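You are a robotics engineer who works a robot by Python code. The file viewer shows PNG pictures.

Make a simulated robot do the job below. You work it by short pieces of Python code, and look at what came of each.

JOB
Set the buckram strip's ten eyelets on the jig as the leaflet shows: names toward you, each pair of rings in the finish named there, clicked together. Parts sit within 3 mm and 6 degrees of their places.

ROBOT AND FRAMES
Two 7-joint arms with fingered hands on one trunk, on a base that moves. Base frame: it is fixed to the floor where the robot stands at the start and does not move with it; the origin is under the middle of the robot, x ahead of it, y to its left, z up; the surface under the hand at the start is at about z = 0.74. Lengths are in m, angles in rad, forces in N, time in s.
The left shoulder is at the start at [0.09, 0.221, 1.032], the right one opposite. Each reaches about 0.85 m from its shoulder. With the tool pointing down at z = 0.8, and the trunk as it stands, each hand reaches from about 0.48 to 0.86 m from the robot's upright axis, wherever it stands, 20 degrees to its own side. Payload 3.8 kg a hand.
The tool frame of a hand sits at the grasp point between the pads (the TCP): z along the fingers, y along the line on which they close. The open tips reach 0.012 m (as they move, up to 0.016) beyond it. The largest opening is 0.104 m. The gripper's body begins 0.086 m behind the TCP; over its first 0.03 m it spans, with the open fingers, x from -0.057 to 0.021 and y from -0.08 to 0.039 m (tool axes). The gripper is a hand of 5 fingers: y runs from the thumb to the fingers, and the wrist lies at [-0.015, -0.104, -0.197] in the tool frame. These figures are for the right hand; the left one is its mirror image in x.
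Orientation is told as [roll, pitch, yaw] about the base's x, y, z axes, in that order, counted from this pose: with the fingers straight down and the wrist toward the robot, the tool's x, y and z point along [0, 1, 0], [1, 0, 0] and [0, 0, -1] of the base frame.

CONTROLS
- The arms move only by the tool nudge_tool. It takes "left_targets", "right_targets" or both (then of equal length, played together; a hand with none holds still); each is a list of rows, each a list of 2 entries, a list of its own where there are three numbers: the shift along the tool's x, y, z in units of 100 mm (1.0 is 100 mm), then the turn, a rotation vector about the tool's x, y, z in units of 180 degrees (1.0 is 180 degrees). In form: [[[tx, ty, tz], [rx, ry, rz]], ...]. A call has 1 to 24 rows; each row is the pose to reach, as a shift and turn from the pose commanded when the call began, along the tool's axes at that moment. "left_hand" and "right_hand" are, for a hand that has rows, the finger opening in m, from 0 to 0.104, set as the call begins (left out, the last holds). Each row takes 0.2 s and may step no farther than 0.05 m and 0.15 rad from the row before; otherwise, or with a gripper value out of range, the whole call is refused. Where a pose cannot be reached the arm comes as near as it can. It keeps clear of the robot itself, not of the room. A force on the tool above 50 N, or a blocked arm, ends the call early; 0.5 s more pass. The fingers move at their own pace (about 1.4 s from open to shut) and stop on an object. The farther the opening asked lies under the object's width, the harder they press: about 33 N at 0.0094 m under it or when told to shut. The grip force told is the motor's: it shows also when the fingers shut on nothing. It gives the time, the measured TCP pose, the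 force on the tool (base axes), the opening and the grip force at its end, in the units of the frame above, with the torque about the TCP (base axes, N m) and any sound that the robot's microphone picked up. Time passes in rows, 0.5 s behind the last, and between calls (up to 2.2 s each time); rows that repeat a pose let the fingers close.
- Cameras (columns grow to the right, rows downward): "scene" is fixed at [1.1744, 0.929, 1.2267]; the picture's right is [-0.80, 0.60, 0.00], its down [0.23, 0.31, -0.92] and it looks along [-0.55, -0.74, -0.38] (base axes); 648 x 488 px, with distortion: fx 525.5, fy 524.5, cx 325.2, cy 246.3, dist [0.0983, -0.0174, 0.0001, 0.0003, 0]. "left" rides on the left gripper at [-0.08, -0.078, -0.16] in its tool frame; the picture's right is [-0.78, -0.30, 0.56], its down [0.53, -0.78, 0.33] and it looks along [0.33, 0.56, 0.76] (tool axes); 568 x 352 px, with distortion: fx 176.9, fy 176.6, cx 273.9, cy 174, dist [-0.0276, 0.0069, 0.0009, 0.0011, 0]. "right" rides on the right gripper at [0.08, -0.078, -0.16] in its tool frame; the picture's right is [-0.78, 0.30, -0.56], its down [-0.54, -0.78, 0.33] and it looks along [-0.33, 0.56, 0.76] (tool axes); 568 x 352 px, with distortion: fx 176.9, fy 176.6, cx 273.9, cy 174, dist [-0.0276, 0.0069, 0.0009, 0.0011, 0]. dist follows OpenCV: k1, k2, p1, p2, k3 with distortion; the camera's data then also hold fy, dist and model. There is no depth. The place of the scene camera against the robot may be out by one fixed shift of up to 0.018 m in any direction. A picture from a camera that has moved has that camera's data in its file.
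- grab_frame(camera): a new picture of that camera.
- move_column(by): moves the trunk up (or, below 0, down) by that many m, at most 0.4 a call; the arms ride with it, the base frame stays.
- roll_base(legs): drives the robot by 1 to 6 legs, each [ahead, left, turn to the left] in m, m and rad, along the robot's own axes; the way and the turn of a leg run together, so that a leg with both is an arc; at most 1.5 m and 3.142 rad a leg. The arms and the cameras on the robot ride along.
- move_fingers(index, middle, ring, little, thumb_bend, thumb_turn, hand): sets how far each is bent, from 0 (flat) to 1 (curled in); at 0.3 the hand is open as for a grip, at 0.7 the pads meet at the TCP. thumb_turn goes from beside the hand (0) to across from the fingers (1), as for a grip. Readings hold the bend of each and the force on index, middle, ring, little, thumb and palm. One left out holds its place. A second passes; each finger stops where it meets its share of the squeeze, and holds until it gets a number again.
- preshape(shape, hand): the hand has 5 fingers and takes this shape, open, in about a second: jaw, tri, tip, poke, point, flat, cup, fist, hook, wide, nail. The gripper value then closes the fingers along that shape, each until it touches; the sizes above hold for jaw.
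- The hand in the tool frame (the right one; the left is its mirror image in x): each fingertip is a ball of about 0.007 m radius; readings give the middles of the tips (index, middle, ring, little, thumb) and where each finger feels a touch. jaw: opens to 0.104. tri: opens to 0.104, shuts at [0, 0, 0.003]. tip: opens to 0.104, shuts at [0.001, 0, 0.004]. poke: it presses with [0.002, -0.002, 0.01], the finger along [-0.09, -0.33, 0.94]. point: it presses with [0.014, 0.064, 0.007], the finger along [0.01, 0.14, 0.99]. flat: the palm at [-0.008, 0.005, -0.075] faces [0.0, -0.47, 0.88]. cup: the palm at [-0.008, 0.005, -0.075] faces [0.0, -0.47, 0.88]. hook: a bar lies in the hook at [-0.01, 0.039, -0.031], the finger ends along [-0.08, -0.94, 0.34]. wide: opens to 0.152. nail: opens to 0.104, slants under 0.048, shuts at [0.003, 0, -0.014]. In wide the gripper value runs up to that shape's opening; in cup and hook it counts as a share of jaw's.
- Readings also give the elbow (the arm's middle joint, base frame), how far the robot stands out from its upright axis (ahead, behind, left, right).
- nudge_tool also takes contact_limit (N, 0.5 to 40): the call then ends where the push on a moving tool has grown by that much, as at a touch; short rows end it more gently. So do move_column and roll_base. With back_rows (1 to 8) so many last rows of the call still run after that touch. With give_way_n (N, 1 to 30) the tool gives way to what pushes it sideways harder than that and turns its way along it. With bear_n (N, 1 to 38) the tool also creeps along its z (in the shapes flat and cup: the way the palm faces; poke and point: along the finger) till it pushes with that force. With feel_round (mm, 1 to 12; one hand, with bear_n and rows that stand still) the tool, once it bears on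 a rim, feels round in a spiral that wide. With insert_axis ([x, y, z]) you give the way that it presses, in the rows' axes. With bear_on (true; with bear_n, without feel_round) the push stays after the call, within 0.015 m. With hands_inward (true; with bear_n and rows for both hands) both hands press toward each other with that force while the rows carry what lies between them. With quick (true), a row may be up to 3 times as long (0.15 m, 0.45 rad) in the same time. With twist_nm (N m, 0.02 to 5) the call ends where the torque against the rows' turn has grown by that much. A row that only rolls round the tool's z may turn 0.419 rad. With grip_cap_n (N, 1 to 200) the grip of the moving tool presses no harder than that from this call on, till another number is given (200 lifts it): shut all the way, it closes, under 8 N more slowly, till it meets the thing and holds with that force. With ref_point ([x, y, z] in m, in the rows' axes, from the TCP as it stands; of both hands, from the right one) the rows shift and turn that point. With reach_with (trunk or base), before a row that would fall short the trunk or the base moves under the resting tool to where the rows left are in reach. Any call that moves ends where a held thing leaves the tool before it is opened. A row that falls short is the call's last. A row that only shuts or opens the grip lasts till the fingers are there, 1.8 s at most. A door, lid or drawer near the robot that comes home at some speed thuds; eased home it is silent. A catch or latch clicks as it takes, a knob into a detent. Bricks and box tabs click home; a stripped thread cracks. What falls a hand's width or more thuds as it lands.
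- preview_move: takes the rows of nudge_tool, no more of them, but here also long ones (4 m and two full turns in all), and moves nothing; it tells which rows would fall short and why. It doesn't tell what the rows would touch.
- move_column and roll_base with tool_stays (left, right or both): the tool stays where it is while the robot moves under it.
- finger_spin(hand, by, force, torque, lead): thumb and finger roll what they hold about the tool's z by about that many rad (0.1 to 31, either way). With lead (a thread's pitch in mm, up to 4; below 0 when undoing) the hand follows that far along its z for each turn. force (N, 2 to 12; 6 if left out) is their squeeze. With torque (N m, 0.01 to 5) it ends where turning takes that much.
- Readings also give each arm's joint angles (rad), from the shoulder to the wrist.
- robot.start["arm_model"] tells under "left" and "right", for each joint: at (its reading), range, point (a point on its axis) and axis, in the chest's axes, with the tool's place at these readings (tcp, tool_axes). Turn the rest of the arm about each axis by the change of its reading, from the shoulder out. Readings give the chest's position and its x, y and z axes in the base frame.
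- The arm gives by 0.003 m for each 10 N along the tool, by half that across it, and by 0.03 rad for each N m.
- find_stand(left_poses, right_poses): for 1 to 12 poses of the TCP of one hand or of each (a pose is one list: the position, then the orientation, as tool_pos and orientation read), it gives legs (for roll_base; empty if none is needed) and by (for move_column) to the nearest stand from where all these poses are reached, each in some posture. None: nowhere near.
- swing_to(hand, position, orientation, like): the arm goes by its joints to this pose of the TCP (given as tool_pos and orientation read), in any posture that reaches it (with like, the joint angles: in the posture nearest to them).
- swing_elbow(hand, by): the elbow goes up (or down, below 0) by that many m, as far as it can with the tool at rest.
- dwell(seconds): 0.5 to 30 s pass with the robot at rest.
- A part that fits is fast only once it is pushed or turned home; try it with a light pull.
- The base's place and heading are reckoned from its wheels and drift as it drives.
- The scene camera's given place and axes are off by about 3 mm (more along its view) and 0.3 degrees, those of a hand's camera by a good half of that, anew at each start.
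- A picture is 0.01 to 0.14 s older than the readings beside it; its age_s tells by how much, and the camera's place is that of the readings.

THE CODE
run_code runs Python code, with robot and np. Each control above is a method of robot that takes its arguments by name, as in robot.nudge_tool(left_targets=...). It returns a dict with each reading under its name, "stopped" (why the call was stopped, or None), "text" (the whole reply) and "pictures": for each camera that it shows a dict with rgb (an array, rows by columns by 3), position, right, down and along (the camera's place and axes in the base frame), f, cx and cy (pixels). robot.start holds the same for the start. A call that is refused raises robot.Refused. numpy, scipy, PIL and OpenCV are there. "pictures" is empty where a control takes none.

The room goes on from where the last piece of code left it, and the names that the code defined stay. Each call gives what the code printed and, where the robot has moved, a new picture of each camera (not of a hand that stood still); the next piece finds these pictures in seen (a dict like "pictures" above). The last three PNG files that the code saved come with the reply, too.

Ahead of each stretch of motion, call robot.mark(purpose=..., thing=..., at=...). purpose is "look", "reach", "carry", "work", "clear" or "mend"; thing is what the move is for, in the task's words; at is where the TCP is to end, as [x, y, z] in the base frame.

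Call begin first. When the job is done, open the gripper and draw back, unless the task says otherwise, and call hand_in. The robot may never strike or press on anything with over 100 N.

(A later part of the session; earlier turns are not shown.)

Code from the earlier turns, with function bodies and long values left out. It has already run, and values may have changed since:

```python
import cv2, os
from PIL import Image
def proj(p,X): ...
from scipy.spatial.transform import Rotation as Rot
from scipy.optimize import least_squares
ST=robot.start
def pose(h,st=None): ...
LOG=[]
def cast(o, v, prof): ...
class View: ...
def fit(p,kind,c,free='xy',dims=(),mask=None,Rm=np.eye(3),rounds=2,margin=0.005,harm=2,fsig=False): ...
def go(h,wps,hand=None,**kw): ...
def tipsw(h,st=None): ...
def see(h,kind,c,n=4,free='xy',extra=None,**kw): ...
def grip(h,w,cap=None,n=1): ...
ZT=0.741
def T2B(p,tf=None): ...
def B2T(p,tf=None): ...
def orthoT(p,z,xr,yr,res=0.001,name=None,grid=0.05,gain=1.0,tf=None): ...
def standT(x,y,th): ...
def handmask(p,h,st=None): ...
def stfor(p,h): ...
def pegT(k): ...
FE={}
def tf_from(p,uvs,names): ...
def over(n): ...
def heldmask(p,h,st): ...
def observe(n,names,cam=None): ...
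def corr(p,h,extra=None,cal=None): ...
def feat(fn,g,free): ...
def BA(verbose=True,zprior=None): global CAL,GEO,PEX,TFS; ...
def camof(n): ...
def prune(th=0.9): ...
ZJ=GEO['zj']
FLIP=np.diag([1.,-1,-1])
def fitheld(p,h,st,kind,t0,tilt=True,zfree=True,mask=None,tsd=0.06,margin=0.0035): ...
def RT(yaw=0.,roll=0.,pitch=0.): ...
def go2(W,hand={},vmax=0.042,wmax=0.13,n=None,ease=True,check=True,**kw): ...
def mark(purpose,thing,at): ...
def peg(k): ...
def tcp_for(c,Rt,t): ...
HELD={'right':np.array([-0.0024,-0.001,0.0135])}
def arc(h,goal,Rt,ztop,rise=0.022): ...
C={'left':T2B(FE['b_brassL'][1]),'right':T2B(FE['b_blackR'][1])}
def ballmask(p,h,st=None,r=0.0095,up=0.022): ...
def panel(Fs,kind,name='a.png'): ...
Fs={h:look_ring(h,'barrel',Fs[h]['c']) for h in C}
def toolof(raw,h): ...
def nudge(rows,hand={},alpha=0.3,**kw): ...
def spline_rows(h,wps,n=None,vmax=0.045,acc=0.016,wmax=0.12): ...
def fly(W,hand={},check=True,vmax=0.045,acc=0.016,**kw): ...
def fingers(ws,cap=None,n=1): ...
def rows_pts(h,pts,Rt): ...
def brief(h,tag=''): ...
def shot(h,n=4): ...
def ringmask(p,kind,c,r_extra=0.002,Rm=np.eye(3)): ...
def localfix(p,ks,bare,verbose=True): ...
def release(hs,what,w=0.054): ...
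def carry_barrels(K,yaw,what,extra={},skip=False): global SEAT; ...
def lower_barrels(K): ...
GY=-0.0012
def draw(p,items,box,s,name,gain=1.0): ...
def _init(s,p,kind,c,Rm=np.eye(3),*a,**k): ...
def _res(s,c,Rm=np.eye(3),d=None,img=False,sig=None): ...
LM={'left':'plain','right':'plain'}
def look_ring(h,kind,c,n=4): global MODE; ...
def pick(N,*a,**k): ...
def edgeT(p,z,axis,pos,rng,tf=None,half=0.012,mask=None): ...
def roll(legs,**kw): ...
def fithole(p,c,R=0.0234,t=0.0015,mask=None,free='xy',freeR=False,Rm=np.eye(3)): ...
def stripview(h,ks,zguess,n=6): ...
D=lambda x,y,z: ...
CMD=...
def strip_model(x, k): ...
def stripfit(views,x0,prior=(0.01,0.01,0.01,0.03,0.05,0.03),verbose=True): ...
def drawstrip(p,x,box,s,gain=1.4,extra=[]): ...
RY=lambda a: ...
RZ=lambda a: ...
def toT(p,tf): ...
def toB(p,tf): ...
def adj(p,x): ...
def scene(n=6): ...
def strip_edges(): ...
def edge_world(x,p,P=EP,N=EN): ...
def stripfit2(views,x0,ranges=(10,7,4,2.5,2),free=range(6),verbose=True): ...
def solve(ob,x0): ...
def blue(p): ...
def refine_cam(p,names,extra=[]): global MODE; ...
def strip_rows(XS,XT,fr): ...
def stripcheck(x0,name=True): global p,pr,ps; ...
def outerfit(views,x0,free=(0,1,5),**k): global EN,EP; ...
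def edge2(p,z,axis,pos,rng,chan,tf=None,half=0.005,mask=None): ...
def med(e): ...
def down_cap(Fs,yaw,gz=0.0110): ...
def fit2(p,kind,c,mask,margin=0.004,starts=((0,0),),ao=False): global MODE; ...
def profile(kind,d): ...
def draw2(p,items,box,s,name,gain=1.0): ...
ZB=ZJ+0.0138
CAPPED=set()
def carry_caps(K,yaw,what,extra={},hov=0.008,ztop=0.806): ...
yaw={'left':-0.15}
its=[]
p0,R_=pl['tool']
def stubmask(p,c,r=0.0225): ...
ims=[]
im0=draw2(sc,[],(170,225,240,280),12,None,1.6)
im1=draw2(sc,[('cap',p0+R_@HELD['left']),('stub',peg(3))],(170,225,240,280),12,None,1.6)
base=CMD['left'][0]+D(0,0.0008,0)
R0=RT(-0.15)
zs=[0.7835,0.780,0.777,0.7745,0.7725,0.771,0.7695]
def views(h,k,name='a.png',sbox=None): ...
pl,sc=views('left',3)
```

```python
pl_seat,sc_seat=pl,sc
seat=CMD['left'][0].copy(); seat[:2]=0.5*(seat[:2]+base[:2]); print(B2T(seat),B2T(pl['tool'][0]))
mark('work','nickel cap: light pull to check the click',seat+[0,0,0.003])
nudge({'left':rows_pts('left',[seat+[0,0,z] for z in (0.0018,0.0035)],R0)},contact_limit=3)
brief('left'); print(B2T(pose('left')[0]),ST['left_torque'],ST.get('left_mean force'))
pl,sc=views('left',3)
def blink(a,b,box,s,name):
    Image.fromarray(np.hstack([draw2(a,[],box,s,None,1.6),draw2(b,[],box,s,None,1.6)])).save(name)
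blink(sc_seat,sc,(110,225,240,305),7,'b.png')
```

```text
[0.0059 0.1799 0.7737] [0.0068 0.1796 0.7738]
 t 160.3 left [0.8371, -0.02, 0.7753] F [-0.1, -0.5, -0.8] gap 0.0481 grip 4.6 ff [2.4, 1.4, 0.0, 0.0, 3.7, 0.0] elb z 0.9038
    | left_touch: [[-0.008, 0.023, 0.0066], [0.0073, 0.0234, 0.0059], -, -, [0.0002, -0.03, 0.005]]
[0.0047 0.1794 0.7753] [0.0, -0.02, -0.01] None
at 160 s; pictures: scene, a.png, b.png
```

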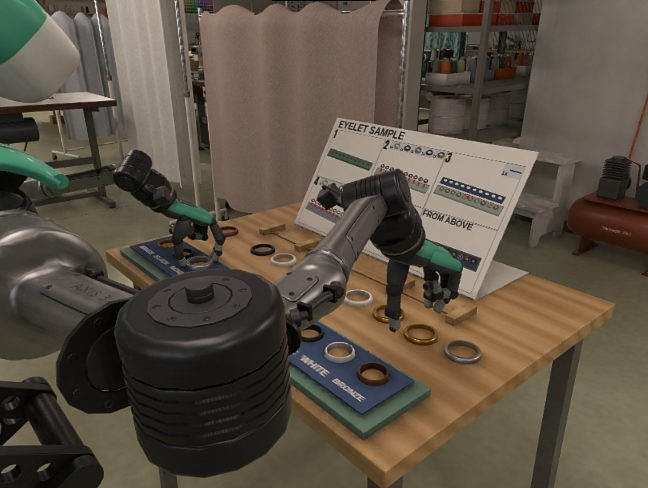

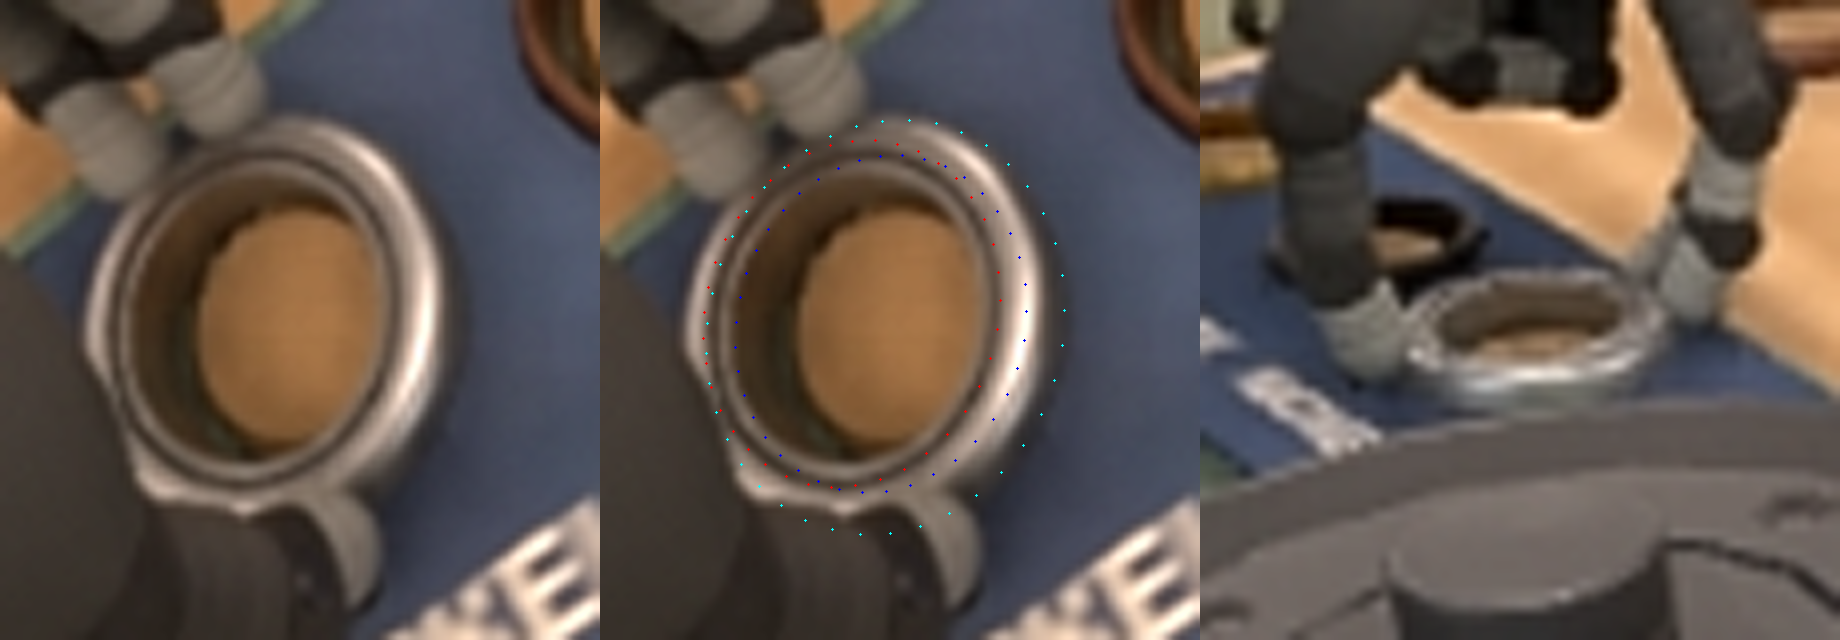

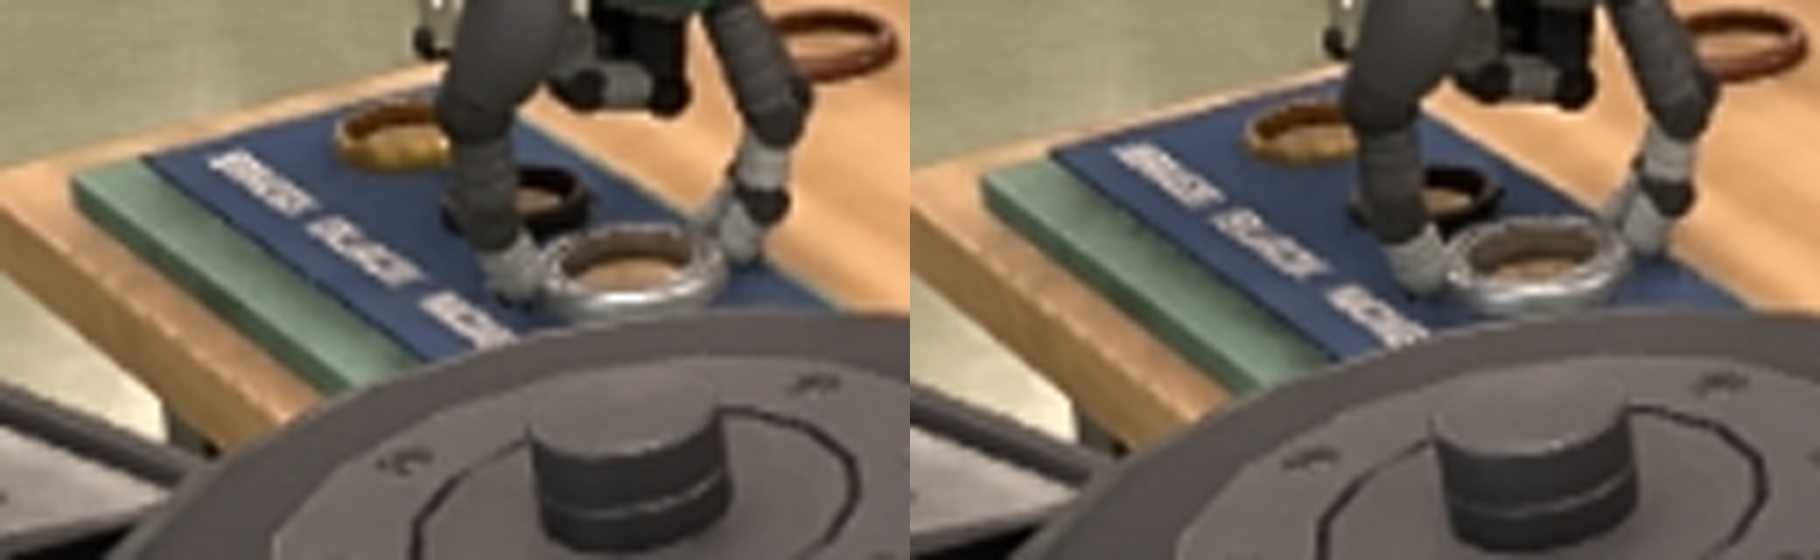

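```python
mark('work','nickel eyelet: set back on its peg',seat)
nudge({'left':rows_pts('left',[seat+[0,0,z] for z in (0.0012,-0.0007)],R0)},contact_limit=3)
brief('left'); print(B2T(pose('left')[0]))
CAPPED.add(3)
release(['left'],'nickel cap',w=0.068)
brief('left')
def reach_caps(N,yaw,what,extra={},ztop=0.806,hover=0.03,Rt=None):
    global Fs,C
    for h,n in N.items(): LM[h]='orth' if ('white' in n or 'nickel' in n) else 'plain'
    C={h:T2B(FE[n][1]) for h,n in N.items()}
    mark('reach',what,C[list(N)[-1]]+[0,0,0.011])
    W={h:arc(h,tcp_for(C[h],RT(yaw[h]),[0,GY,hover]),RT(yaw[h]),ztop,rise=0.03) for h in N}; W.update(extra)
    fly(W,hand={h:0.068 for h in N})
    Fs={h:look_ring(h,'cap',C[h]) for h in N}
    for h in N: print(h,N[h],'seen-expected',((B2T(Fs[h]['c'])-B2T(C[h]))*1000).round(1),'e',round(Fs[h]['e'],1),'gap',ST[h+'_finger_gap'])
    panel(Fs,'cap')
N={'left':'c_blackL','right':'c_nickelR'}; yaw={'left':-0.15,'right':0.0}
reach_caps(N,yaw,'black cap and nickel cap')
```

```text
t 161.1 left [0.8366, -0.0222, 0.7725] F [0.8, 0.3, 0.9] gap 0.0481 grip 5.7 ff [2.4, 1.5, 0.1, 0.1, 4.0, 0.0] elb z 0.9028
    | left_touch: [[-0.0084, 0.0232, 0.0068], [0.0063, 0.0222, 0.0071], -, -, [0.0001, -0.0305, 0.0054]]
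[0.0055 0.1815 0.7725]
 t 162.5 left [0.8365, -0.0222, 0.7722] F [0.4, 0.2, 0.7] gap 0.066 grip 0.1 ff [0.0, 0.0, 0.1, 0.0, 0.0, 0.0] elb z 0.9037
    | left_mean force: [-0.04, -0.2, 0.17]
left c_blackL seen-expected [-1.3  0.4  0. ] e 4.1 gap 0.0664
right c_nickelR seen-expected [-0.7 -0.5  0. ] e 5.5 gap 0.0675
at 165 s; pictures: scene, right, left, a.png
```

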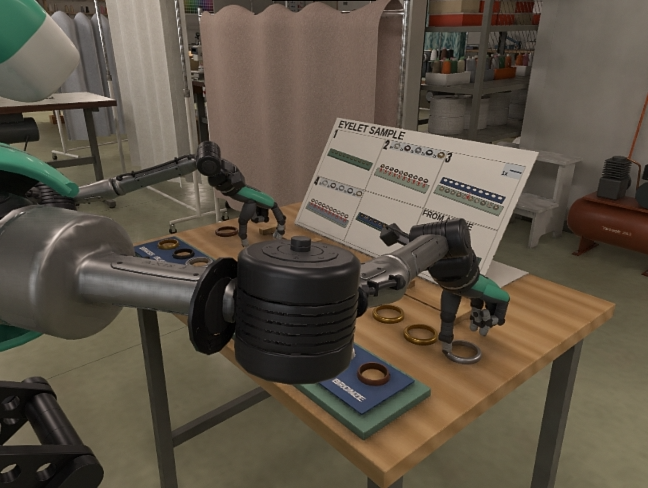

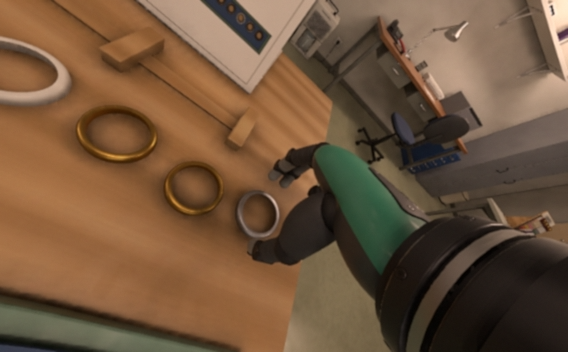

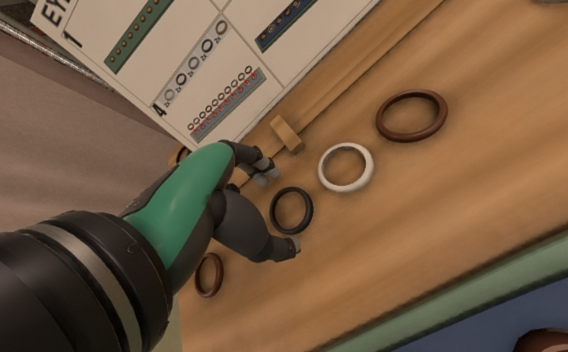

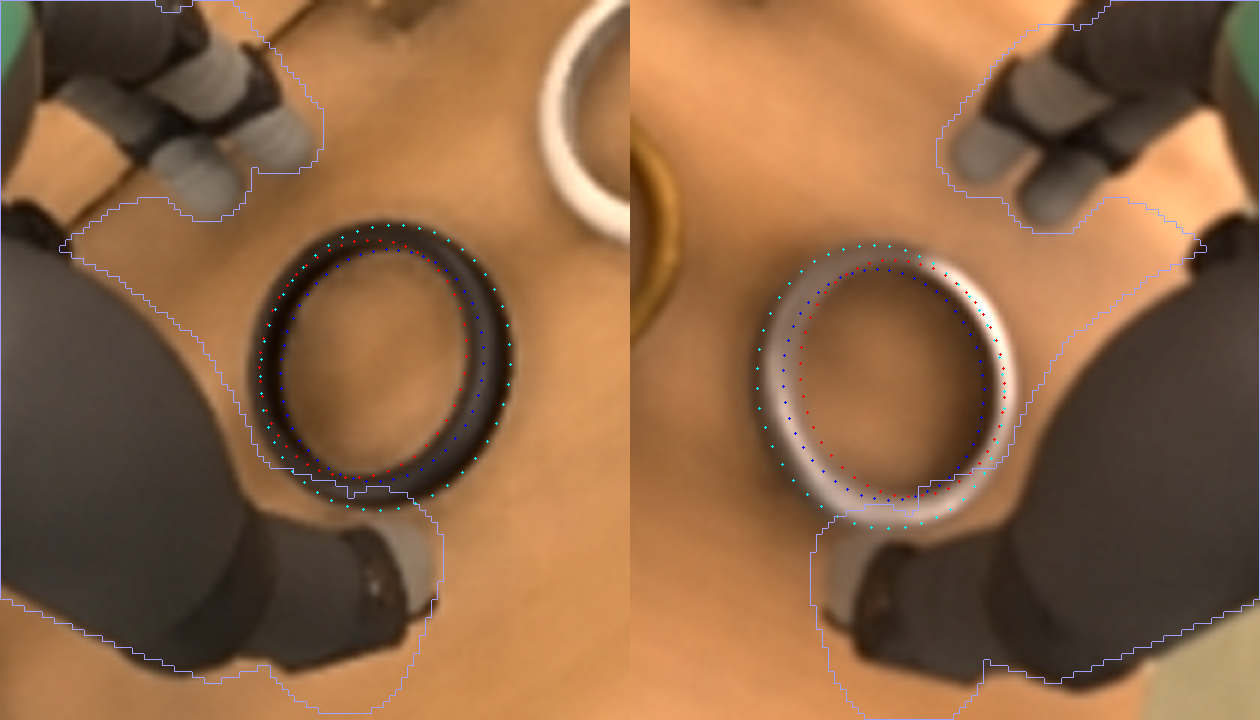

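```python
def held_guess(h,z):
    T=np.array(ST[h+'_fingertips']); m=0.5*((T[0]+T[1])/2+T[4]); return np.array([m[0]*0.5,m[1]-0.001,z])
def take_caps(Fs,yaw,gz=0.0110):
    down_cap(Fs,yaw,gz)
    F2={h:look_ring(h,'cap',Fs[h]['c']) for h in Fs}
    for h in Fs: print(h,'at grip height',(F2[h]['t']*1000).round(1),'e',round(F2[h]['e'],1),'F',ST[h+'_ft_force'],ST[h+'_finger forces'],ST[h+'_tool_pos'][2])
    if not all(np.linalg.norm(F2[h]['t'][:2]-[0,GY])<0.004 and F2[h]['t'][2]<0.0132 for h in Fs): panel(F2,'cap'); raise RuntimeError('ring not centred or hand high')
    return close_caps(F2)
def close_caps(F2):
    fingers({h:0.0 for h in F2},cap=10,n=2)
    G={}
    for h in F2:
        p0,R_=CMD[h]; g=held_guess(h,F2[h]['t'][2]); c=p0+R_@g; c[2]=ZT
        G[h]=look_ring(h,'cap',c); HELD[h]=G[h]['t']; brief(h)
        print('  guess',(g*1000).round(1),'held',(G[h]['t']*1000).round(1),'e',round(G[h]['e'],1),'tips',ST[h+'_fingertips'][:2],ST[h+'_fingertips'][4])
    panel(G,'cap'); return G
G=take_caps(Fs,yaw)
```

```text
left at grip height [-1.2 -1.4 11.8] e 4.6 F [0.9, -0.5, -0.4] [0.0, 0.0, 0.1, 0.1, 0.0, 0.1] 0.7526
right at grip height [ 1.6 -3.6 10.8] e 4.8 F [0.8, -0.4, -0.8] [0.0, 0.1, 0.0, 0.0, 0.0, 0.0] 0.7523
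 t 167.7 left [0.6731, -0.061, 0.7525] F [0.0, 0.2, 2.3] gap 0.0475 grip 10.4 ff [4.0, 2.7, 0.0, 0.0, 7.3, 0.0] elb z 0.8821
    | left_mean force: [0.04, -0.15, 0.63]
    | left_touch: [[-0.0073, 0.0253, 0.0055], [0.0062, 0.0254, 0.0061], -, -, [-0.0009, -0.0272, 0.0047]]
  guess [-0.2 -1.9 11.8] held [-1.1 -3.2 11.8] e 4.5 tips [[-0.0089, 0.0304, 0.0043], [0.008, 0.0297, 0.0029]] [-0.0003, -0.0319, 0.0031]
 t 167.7 right [0.5987, 0.4904, 0.7528] F [-0.7, 0.2, 1.5] gap 0.0481 grip 9.9 ff [4.0, 3.2, 0.0, 0.0, 7.4, 0.0] elb z 1.0165
    | right_mean force: [0.27, 0.07, 0.48]
    | right_touch: [[0.0086, 0.0274, 0.0057], [-0.0076, 0.0262, 0.0058], -, -, [0.0009, -0.0265, 0.0046]]
  guess [-0.  -1.3 10.8] held [ 1.5 -1.  11.2] e 4.1 tips [[0.0081, 0.0308, 0.004], [-0.0085, 0.0313, 0.0042]] [0.0001, -0.0317, 0.0033]
at 168 s; pictures: scene, right, left, a.png
```

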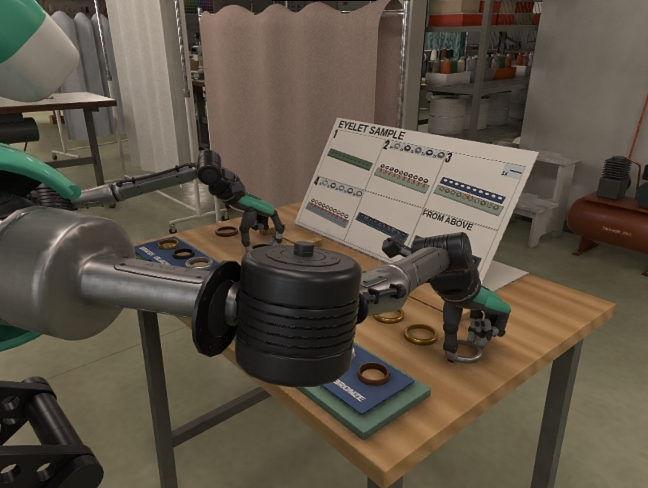

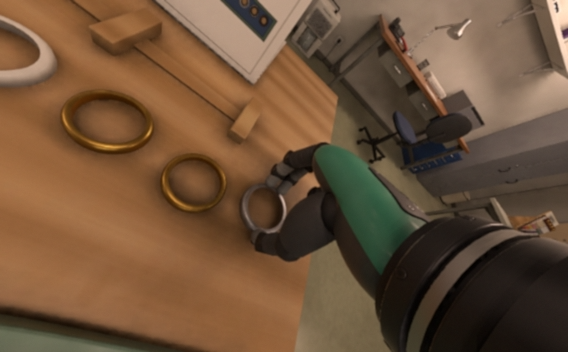

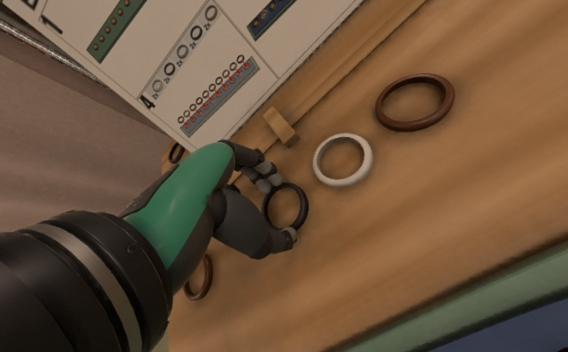

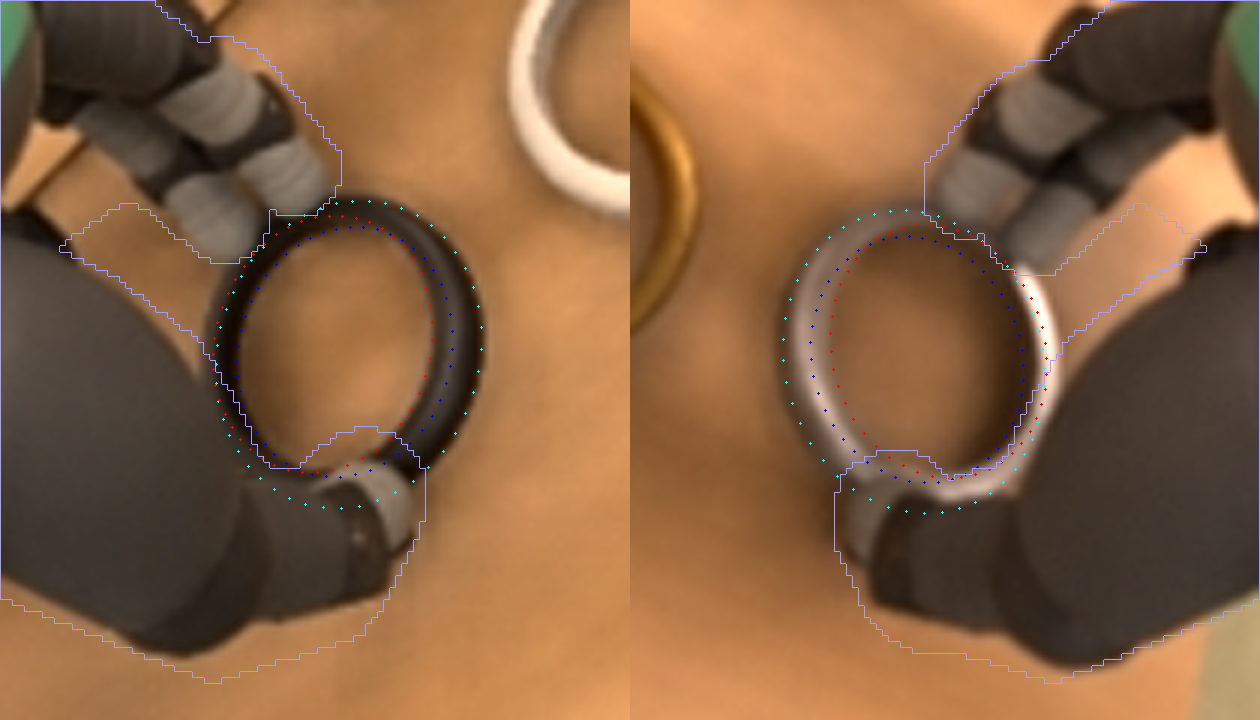

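```python
def aim(K,yaw,name='a.png'):
    global SEAT,PH
    SEAT={}; PH={}; ims=[]; good=True
    for h,k in K.items():
        p=shot(h,5); PH[h]=p; p0,R_=p['tool']; ds=[]; its=[]
        m=p['m']|ringmask(p,'cap',p0+R_@HELD[h],0.003)
        for j in range(1,11):
            if j==k or abs(j-k)>3: continue
            kind,c=('cap',peg(j)+[0,0,0.0062]) if j in CAPPED else ('stub',peg(j))
            if kind=='cap': continue
            V=View(p,kind,c,mask=m,margin=0.003)
            if not V.ok or V.frac<0.9: continue
            F=fit(p,kind,c,mask=m,margin=0.003,rounds=3); dd=F['c']-c; its.append((kind,F['c']))
            print('   ',h,j,((B2T(F['c'])-B2T(c))*1000).round(1)[:2],round(F['e'],1))
            if np.linalg.norm(dd)<0.005: ds.append((dd,1/abs(j-k)))
        d=np.average([q[0] for q in ds],0,[q[1] for q in ds]) if ds else np.zeros(3)
        G=fitheld(p,h,p['st'],'cap',HELD[h],False,False,mask=p['m']|stubmask(p,peg(k)+d),margin=0.003)
        print(h,'place',k,'offset T',((B2T(d)-B2T(0*d))*1000).round(1),'held was',(HELD[h]*1000).round(1),'now',(G['t']*1000).round(1),'e',round(G['e'],1),'gap',ST[h+'_finger_gap'],'grip',ST[h+'_finger_force'])
        good&=np.linalg.norm(d)<0.004 and ST[h+'_finger_force']>3.5 and np.linalg.norm(G['t']-HELD[h])<0.003
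        t_=(2*G['t']+HELD[h])/3; HELD[h]=t_
        c=peg(k)+0.8*d; c[2]=0.7615
        SEAT[h]=(tcp_for(c,RT(yaw[h]),t_)+(CMD[h][0]-p0)*[1,1,0],RT(yaw[h]))
        print('   move',((SEAT[h][0]-CMD[h][0])*1000).round(1))
        box=(250,140,370,260) if h=='left' else (178,140,298,260)
        ims.append(draw2(p,its+[('cap',G['c']),('stub',peg(k)+d)],box,7,None,1.6))
    Image.fromarray(np.hstack(ims)).save(name); return good
K={'left':2,'right':7}; yaw={'left':-0.15,'right':0.1}
carry_caps(K,yaw,'black cap to BLACK, nickel cap to NICKEL')
print(aim(K,yaw))
```

```text
STOP: stopped in row 4 (left hand): the held thing left the tool; the commanded pose is now the measured one
 t 168.9 left [0.671, -0.0608, 0.7708] F [0.2, 0.3, -0.6] gap 0.0283 grip 0.0 ff [0.1, 0.1, 0.0, 0.0, 0.1, 0.1] elb z 0.8926
    | stopped in row 4 (left hand): the held thing left the tool; the commanded pose is now the measured one
   tips [[-0.0084, 0.0191, 0.0037], [0.0086, 0.0213, 0.0035]] [-0.0001, -0.0225, 0.0036] touch None
 t 168.9 right [0.6006, 0.4895, 0.784] F [0.7, -0.4, -0.1] gap 0.0471 grip 9.9 ff [4.4, 3.4, 0.0, 0.0, 7.8, 0.0] elb z 1.0239
    | right_touch: [[0.008, 0.0257, 0.0061], [-0.0073, 0.0249, 0.0062], -, -, [0.0021, -0.0271, 0.0048]]
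    | stopped in row 4 (left hand): the held thing left the tool; the commanded pose is now the measured one
   tips [[0.0081, 0.0308, 0.004], [-0.0091, 0.0296, 0.0038]] [0.0007, -0.032, 0.0028] touch [[0.008, 0.0257, 0.0061], [-0.0073, 0.0249, 0.0062], None, None, [0.0021, -0.0271, 0.0048]]
left place 2 offset T [0. 0. 0.] held was [-1.1 -3.2 11.8] now [ -0.  -11.1  11.8] e 9.1 gap 0.0283 grip 0.0
   move [171.3 -30.5   2.5]
right place 7 offset T [0. 0. 0.] held was [ 1.5 -1.  11.2] now [ 2.8 -1.1 11.2] e 5.3 gap 0.0471 grip 9.9
   move [ 201.2 -222.2  -11.3]
False
at 170 s; pictures: scene, right, left, a.png
```

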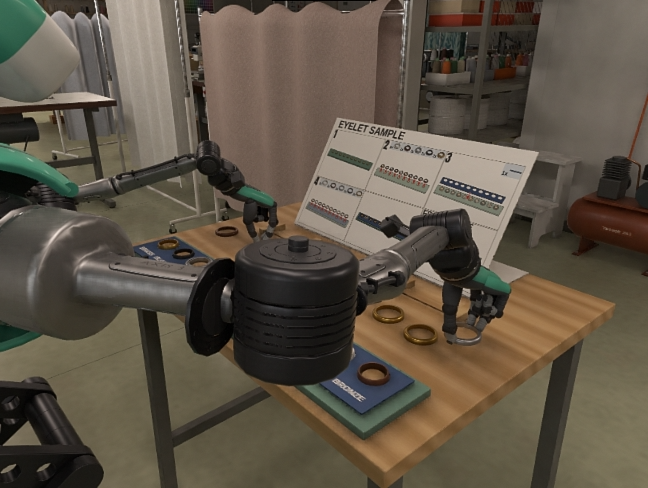

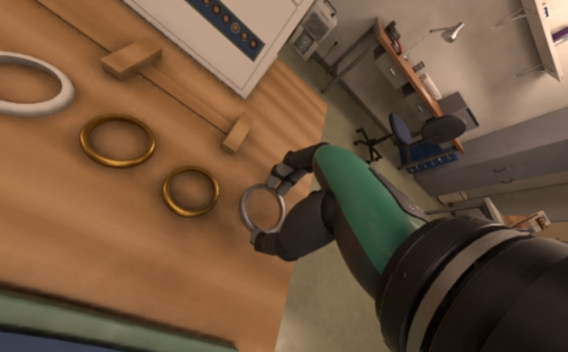

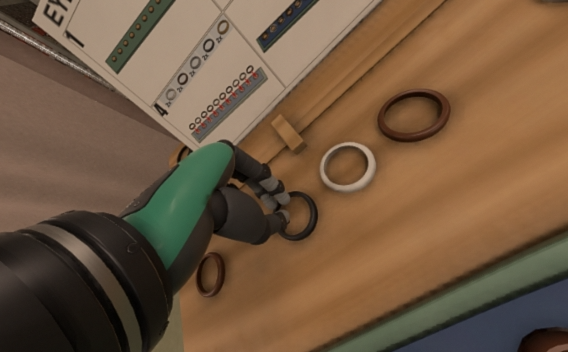

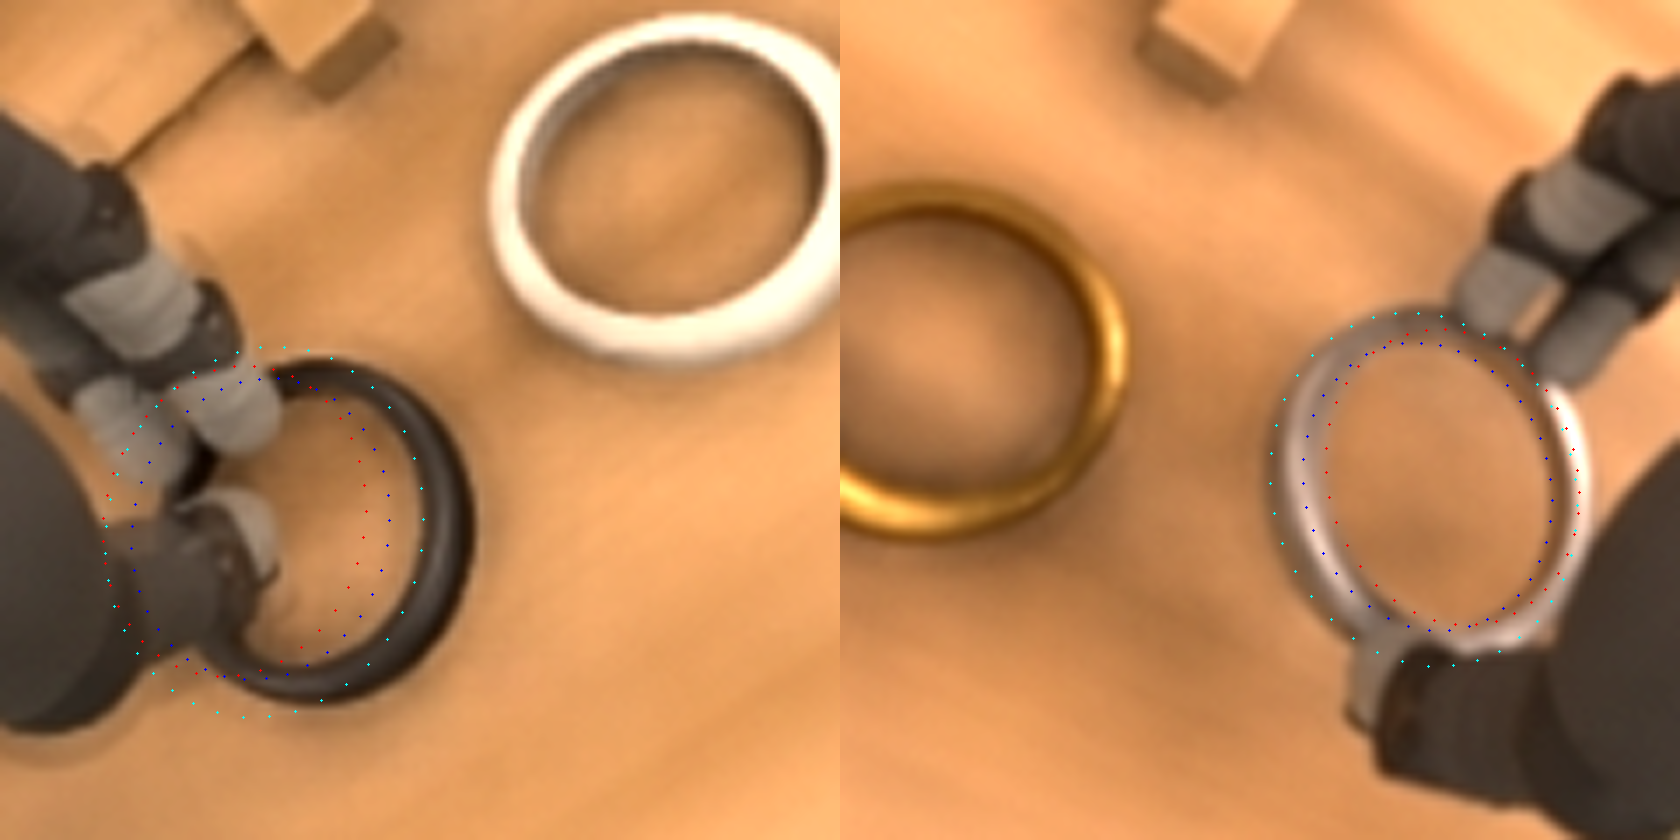

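```python
HELD['right']=np.array([0.0018,-0.001,0.0112])
LM['left']='plain'
best=None
for dx,dy in ((0,0),(-0.005,0),(-0.005,-0.005),(0,-0.005),(-0.01,-0.003)):
    F=look_ring('left','cap',T2B(FE['c_blackL'][1])+D(dx,dy,0)); print(B2T(F['c']).round(4),round(F['e'],1))
    if best is None or F['e']<best['e']: best=F
panel({'left':best},'cap'); print(ST['left_fingertips'],ST['left_tool_pos'],ST['left_finger_gap'])
for r in LOG[-12:]:
    print(r['time'],r['left_tool_pos'],r['left_finger_gap'],r['left_finger_force'],r['left_bend'],r.get('left_touch'))
```

```text
[0.1669 0.1975 0.741 ] 7.4
[0.1672 0.1978 0.741 ] 7.6
[0.1652 0.1984 0.741 ] 6.8
[0.1656 0.1967 0.741 ] 7.3
[0.1656 0.1964 0.741 ] 7.3
[[-0.0084, 0.0191, 0.0037], [0.0086, 0.0213, 0.0035], [0.0242, -0.0074, -0.0546], [0.036, -0.0084, -0.0621], [-0.0001, -0.0225, 0.0036]] [0.671, -0.0608, 0.7708] 0.0283
151.5 [0.643, 0.1727, 0.7715] 0.0691 0.0 [0.44, 0.44, 0.95, 0.96, 0.43, 0.99] None
152.8 [0.6424, 0.1755, 0.7516] 0.069 0.1 [0.44, 0.44, 0.95, 0.96, 0.43, 0.99] [None, [0.0113, 0.0407, 0.0116], None, None, None]
154.8 [0.6423, 0.1754, 0.7515] 0.0482 5.2 [0.53, 0.54, 0.98, 0.99, 0.51, 1.0] [[-0.009, 0.0254, 0.007], [0.0068, 0.023, 0.0063], None, None, [-0.0009, -0.0306, 0.0066]]
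157.5 [0.8369, -0.0198, 0.785] 0.0481 5.6 [0.54, 0.54, 0.98, 0.99, 0.52, 1.0] [[-0.008, 0.0227, 0.0055], [0.0071, 0.0234, 0.0062], None, None, [-0.0001, -0.0305, 0.0047]]
159.6 [0.8351, -0.0204, 0.7737] 0.0481 4.7 [0.54, 0.54, 0.98, 0.99, 0.52, 1.0] [[-0.0078, 0.0238, 0.006], [0.0069, 0.0226, 0.0057], None, None, [-0.0001, -0.0303, 0.0056]]
160.3 [0.8371, -0.02, 0.7753] 0.0481 4.6 [0.54, 0.54, 0.98, 0.99, 0.52, 1.0] [[-0.008, 0.023, 0.0066], [0.0073, 0.0234, 0.0059], None, None, [0.0002, -0.03, 0.005]]
161.1 [0.8366, -0.0222, 0.7725] 0.0481 5.7 [0.54, 0.54, 0.98, 0.99, 0.52, 1.0] [[-0.0084, 0.0232, 0.0068], [0.0063, 0.0222, 0.0071], None, None, [0.0001, -0.0305, 0.0054]]
162.5 [0.8365, -0.0222, 0.7722] 0.066 0.1 [0.44, 0.44, 0.95, 0.96, 0.45, 0.99] None
164.7 [0.674, -0.0594, 0.7718] 0.0664 0.1 [0.44, 0.44, 0.95, 0.96, 0.45, 0.99] None
166.2 [0.6732, -0.061, 0.7526] 0.0664 0.0 [0.44, 0.44, 0.95, 0.96, 0.45, 0.99] None
167.7 [0.6731, -0.061, 0.7525] 0.0475 10.4 [0.52, 0.53, 0.97, 0.98, 0.51, 1.0] [[-0.0073, 0.0253, 0.0055], [0.0062, 0.0254, 0.0061], None, None, [-0.0009, -0.0272, 0.0047]]
168.9 [0.671, -0.0608, 0.7708] 0.0283 0.0 [0.59, 0.59, 0.95, 0.96, 0.59, 1.0] None
at 170 s; pictures: a.png
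```

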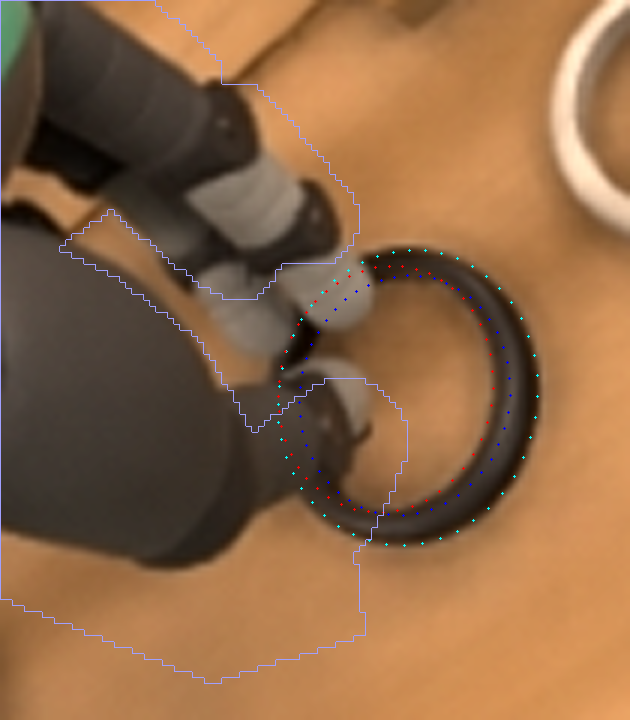

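```python
cB=T2B([0.1657,0.1975,ZT])
yaw={'left':-0.15,'right':0.1}
c=peg(7).copy(); c[2]=ZB+0.008
W=arc('right',tcp_for(c,RT(yaw['right']),HELD['right']),RT(yaw['right']),0.806,rise=0.04)
n=spline_rows('right',W,'count',0.045,0.013); rows={'right':spline_rows('right',W,n,0.045,0.013)}
tg=tcp_for(cB,RT(yaw['left']),[0,GY,0]); p0=CMD['left'][0]
print(n)
pts=[]
for i in range(n):
    s=min(1,(i+1)/5); u=max(0,(i+1-5)/(n-5)); u=u*u*(3-2*u)
    pts.append(np.r_[p0[:2]+(tg[:2]-p0[:2])*s,p0[2]+(ZT+0.0102-p0[2])*u])
rows['left']=rows_pts('left',pts,RT(yaw['left']))
print(robot.preview_move(left_targets=rows['left'],right_targets=rows['right'])['text'])
mark('mend','black cap: grip again, while the nickel cap goes to NICKEL',pts[-1])
nudge(rows,{'left':0.068},grip_cap_n=6)
brief('left'); brief('right')
F2={'left':look_ring('left','cap',cB)}; print('left at grip height',(F2['left']['t']*1000).round(1),F2['left']['e']); panel(F2,'cap','b.png')
print(aim({'right':7},yaw))
```

```text
12
every row is in reach
left fingertips at the last pose, as now bent (base frame): [[0.676, -0.051, 0.75], [0.673, -0.068, 0.75], [0.687, -0.085, 0.809], [0.688, -0.096, 0.816], [0.693, -0.06, 0.751]]
right fingertips at the last pose, as now bent (base frame): [[0.776, 0.251, 0.785], [0.772, 0.269, 0.785], [0.802, 0.293, 0.855], [0.8, 0.305, 0.86], [0.835, 0.274, 0.786]]
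 t 172.7 left [0.6818, -0.06, 0.7524] F [-0.3, -0.6, -0.2] gap 0.0684 grip 0.1 ff [0.1, 0.0, 0.1, 0.1, 0.0, 0.0] elb z 0.8847
 t 172.7 right [0.804, 0.2655, 0.7882] F [0.2, 0.5, -0.3] gap 0.0471 grip 5.9 ff [2.9, 2.4, 0.0, 0.1, 5.3, 0.0] elb z 1.0236
    | right_touch: [[0.0089, 0.0264, 0.0062], [-0.0069, 0.0245, 0.0061], -, -, [0.0019, -0.0271, 0.0049]]
left at grip height [-0.5 -1.  11.5] 4.519773205357314
    right 4 [1.  0.7] 2.3
    right 5 [ 0.9 -0.3] 4.8
    right 6 [0.2 0.1] 2.2
    right 9 [-1.2 -0.8] 5.8
right place 7 offset T [ 0.2 -0.1  0. ] held was [ 1.8 -1.  11.2] now [ 2.4 -1.7 11.2] e 5.5 gap 0.0471 grip 5.9
   move [ -2.    1.4 -15.4]
True
at 173 s; pictures: scene, right, left, b.png, a.png
```

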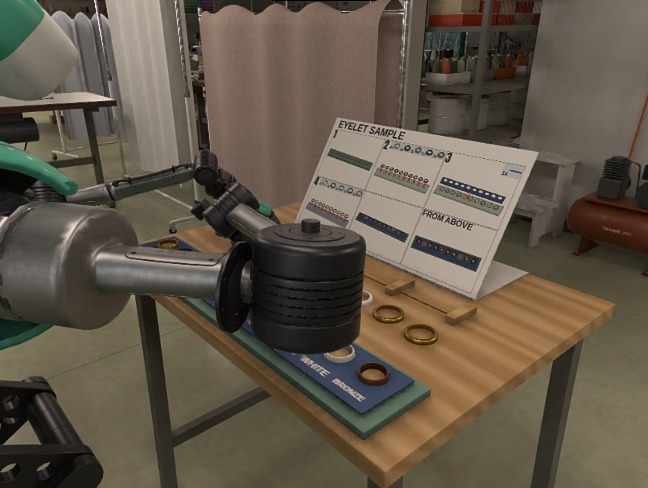

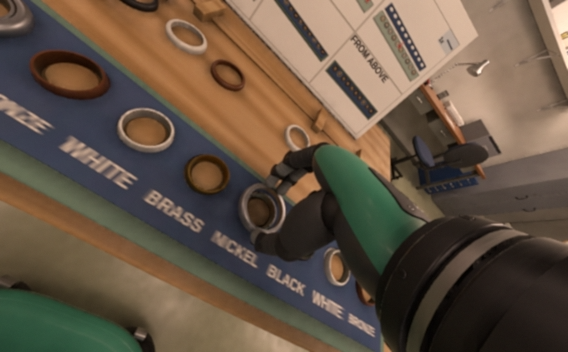

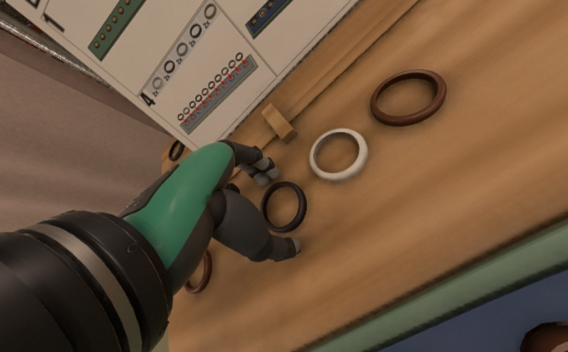

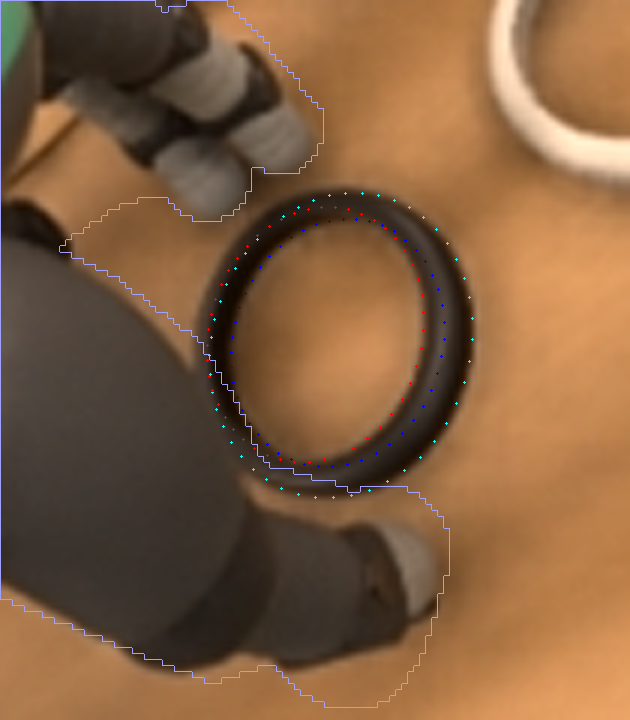

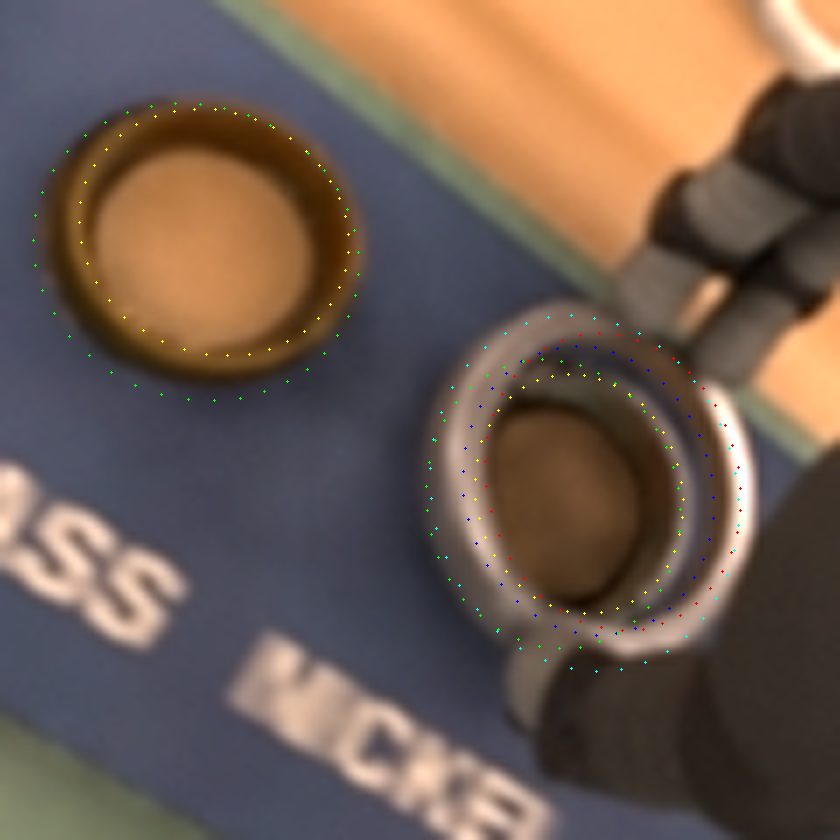

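```python
p=PH['right']; p0,R_=p['tool']; ims=[]
m=p['m']|stubmask(p,peg(7))
for t0 in ([0.0022,-0.0015,0.0112],[0.001,0.0,0.0112],[0.002,0.0,0.0105]):
    for tilt,zf in ((False,False),(True,False),(False,True)):
        G=fitheld(p,'right',p['st'],'cap',np.array(t0),tilt,zf,mask=m,margin=0.003)
        print(t0,tilt,zf,(G['t']*1000).round(1),G['tilt'].round(3),round(G['e'],2))
for t0 in ([0.0022,-0.0015,0.0112],[0.0015,-0.0005,0.0112],[0.001,0.0005,0.0112]):
    ims.append(draw2(p,[('cap',p0+R_@np.array(t0))],(228,175,298,245),9,None,1.5))
Image.fromarray(np.hstack(ims)).save('a.png')
print(B2T(p0),B2T(CMD['right'][0]),B2T(SEAT['right'][0]))
```

```text
[0.0022, -0.0015, 0.0112] False False [ 2.3 -1.4 11.2] [0. 0.] 5.66
[0.0022, -0.0015, 0.0112] True False [ 2.2 -1.5 11.2] [-0.004  0.003] 5.82
[0.0022, -0.0015, 0.0112] False True [ 2.2 -1.5 11.4] [0. 0.] 6.01
[0.001, 0.0, 0.0112] False False [-0.9  1.4 11.2] [0. 0.] 7.78
[0.001, 0.0, 0.0112] True False [ 0.8 -0.4 11.2] [-0.138 -0.11 ] 5.77
[0.001, 0.0, 0.0112] False True [ 0.9 -0.1  8.4] [0. 0.] 7.68
[0.002, 0.0, 0.0105] False False [ 3.  -1.9 10.5] [0. 0.] 5.59
[0.002, 0.0, 0.0105] True False [ 2.8 -1.9 10.5] [0.049 0.001] 5.3
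[0.002, 0.0, 0.0105] False True [ 1.5 -1.1 12.9] [0. 0.] 5.37
[-0.     -0.1085  0.7884] [ 0.0008 -0.1092  0.7881] [ 0.0026 -0.1108  0.7727]
at 173 s; pictures: a.png
```

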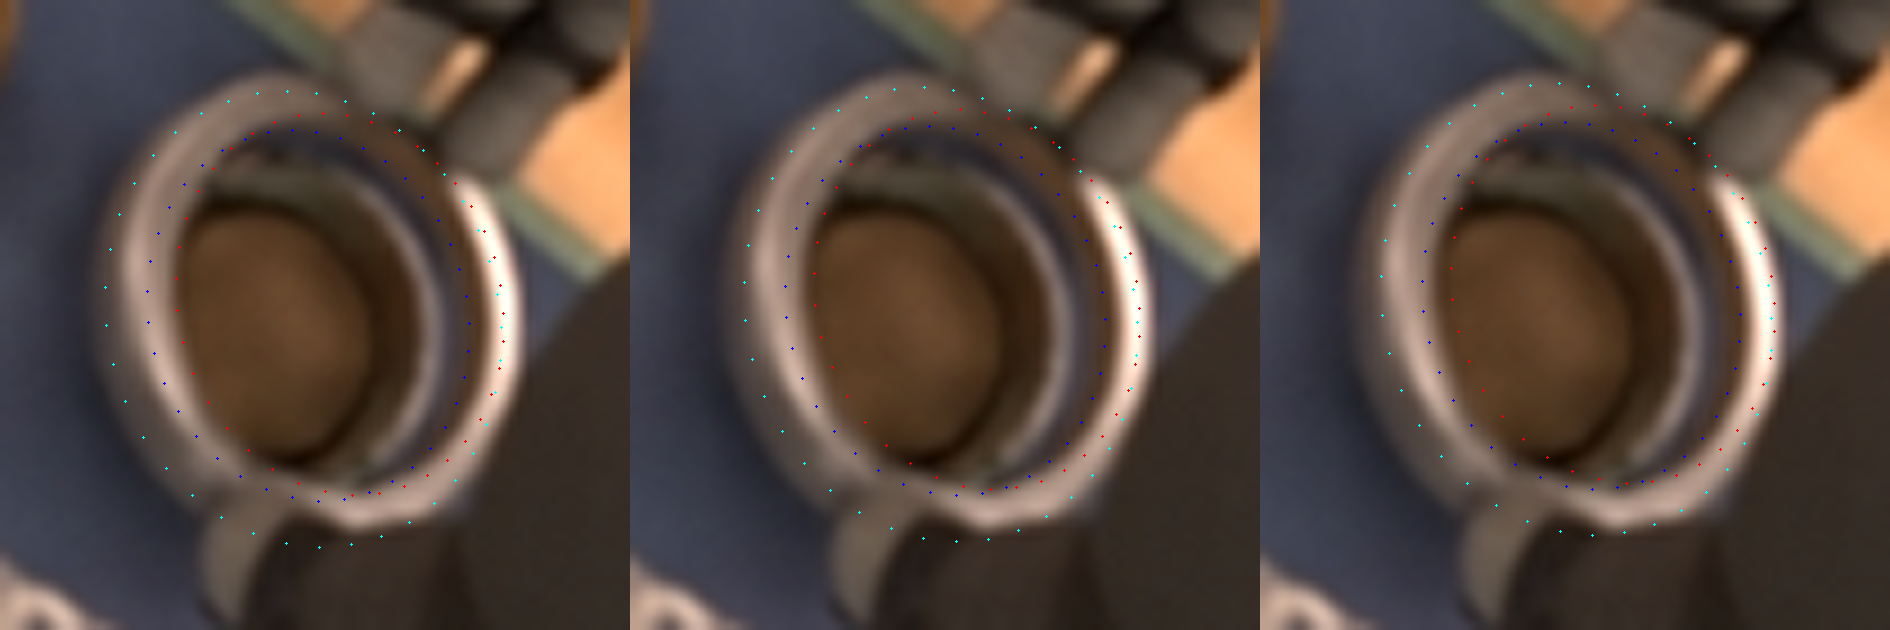

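```python
def fitheld_full(p,h,t0,m,starts=None,margin=0.004):
    p0,R_=p['tool']
    def un(x): return p0+R_@x[:3], R_@Rot.from_rotvec([x[3],x[4],0]).as_matrix()@FLIP
    x0=np.r_[t0,0,0]; V=View(p,'cap',*un(x0),mask=m,margin=margin); out=[]
    sd=np.array([0.003,0.003,0.0015,0.15,0.15])
    f=lambda x: np.r_[V.res(*un(x)),(x-x0)/sd*12]
    for s in starts or [(0,0),(0.1,0),(-0.1,0),(0,0.1),(0,-0.1)]:
        x=x0.copy(); x[3:]=s
        r=least_squares(f,x,x_scale=[0.001]*3+[0.04]*2,jac=lambda x:np.stack([(f(x+d)-f(x-d))/(2*d.sum()) for d in np.diag([0.0003,0.0003,0.0004,0.015,0.015])],1),loss='soft_l1',f_scale=10,max_nfev=15)
        out.append((r.cost,r.x))
    out.sort(key=lambda q:q[0]); c,Rm=un(out[0][1])
    return dict(t=out[0][1][:3],tilt=out[0][1][3:],c=c,Rm=Rm,all=out)
G=fitheld_full(p,'right',np.array([0.0015,-0.001,0.0112]),m)
for c_,x in G['all']: print(round(c_),(x[:3]*1000).round(1),x[3:].round(3))
draw2(p,[('cap',G['c'],G['Rm'])],(228,175,298,245),12,'a.png',1.5);
```

```text
23072 [ 1.9 -1.3 11.6] [0.054 0.012]
23895 [ 2.4 -1.3 11.4] [0.02  0.012]
25790 [ 1.7 -0.9 12.9] [-0.012  0.007]
29050 [ 0.8 -1.1 12.2] [0.03  0.083]
69529 [ 1.5 -0.5 11.6] [ 0.028 -0.142]
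at 173 s; pictures: a.png
```

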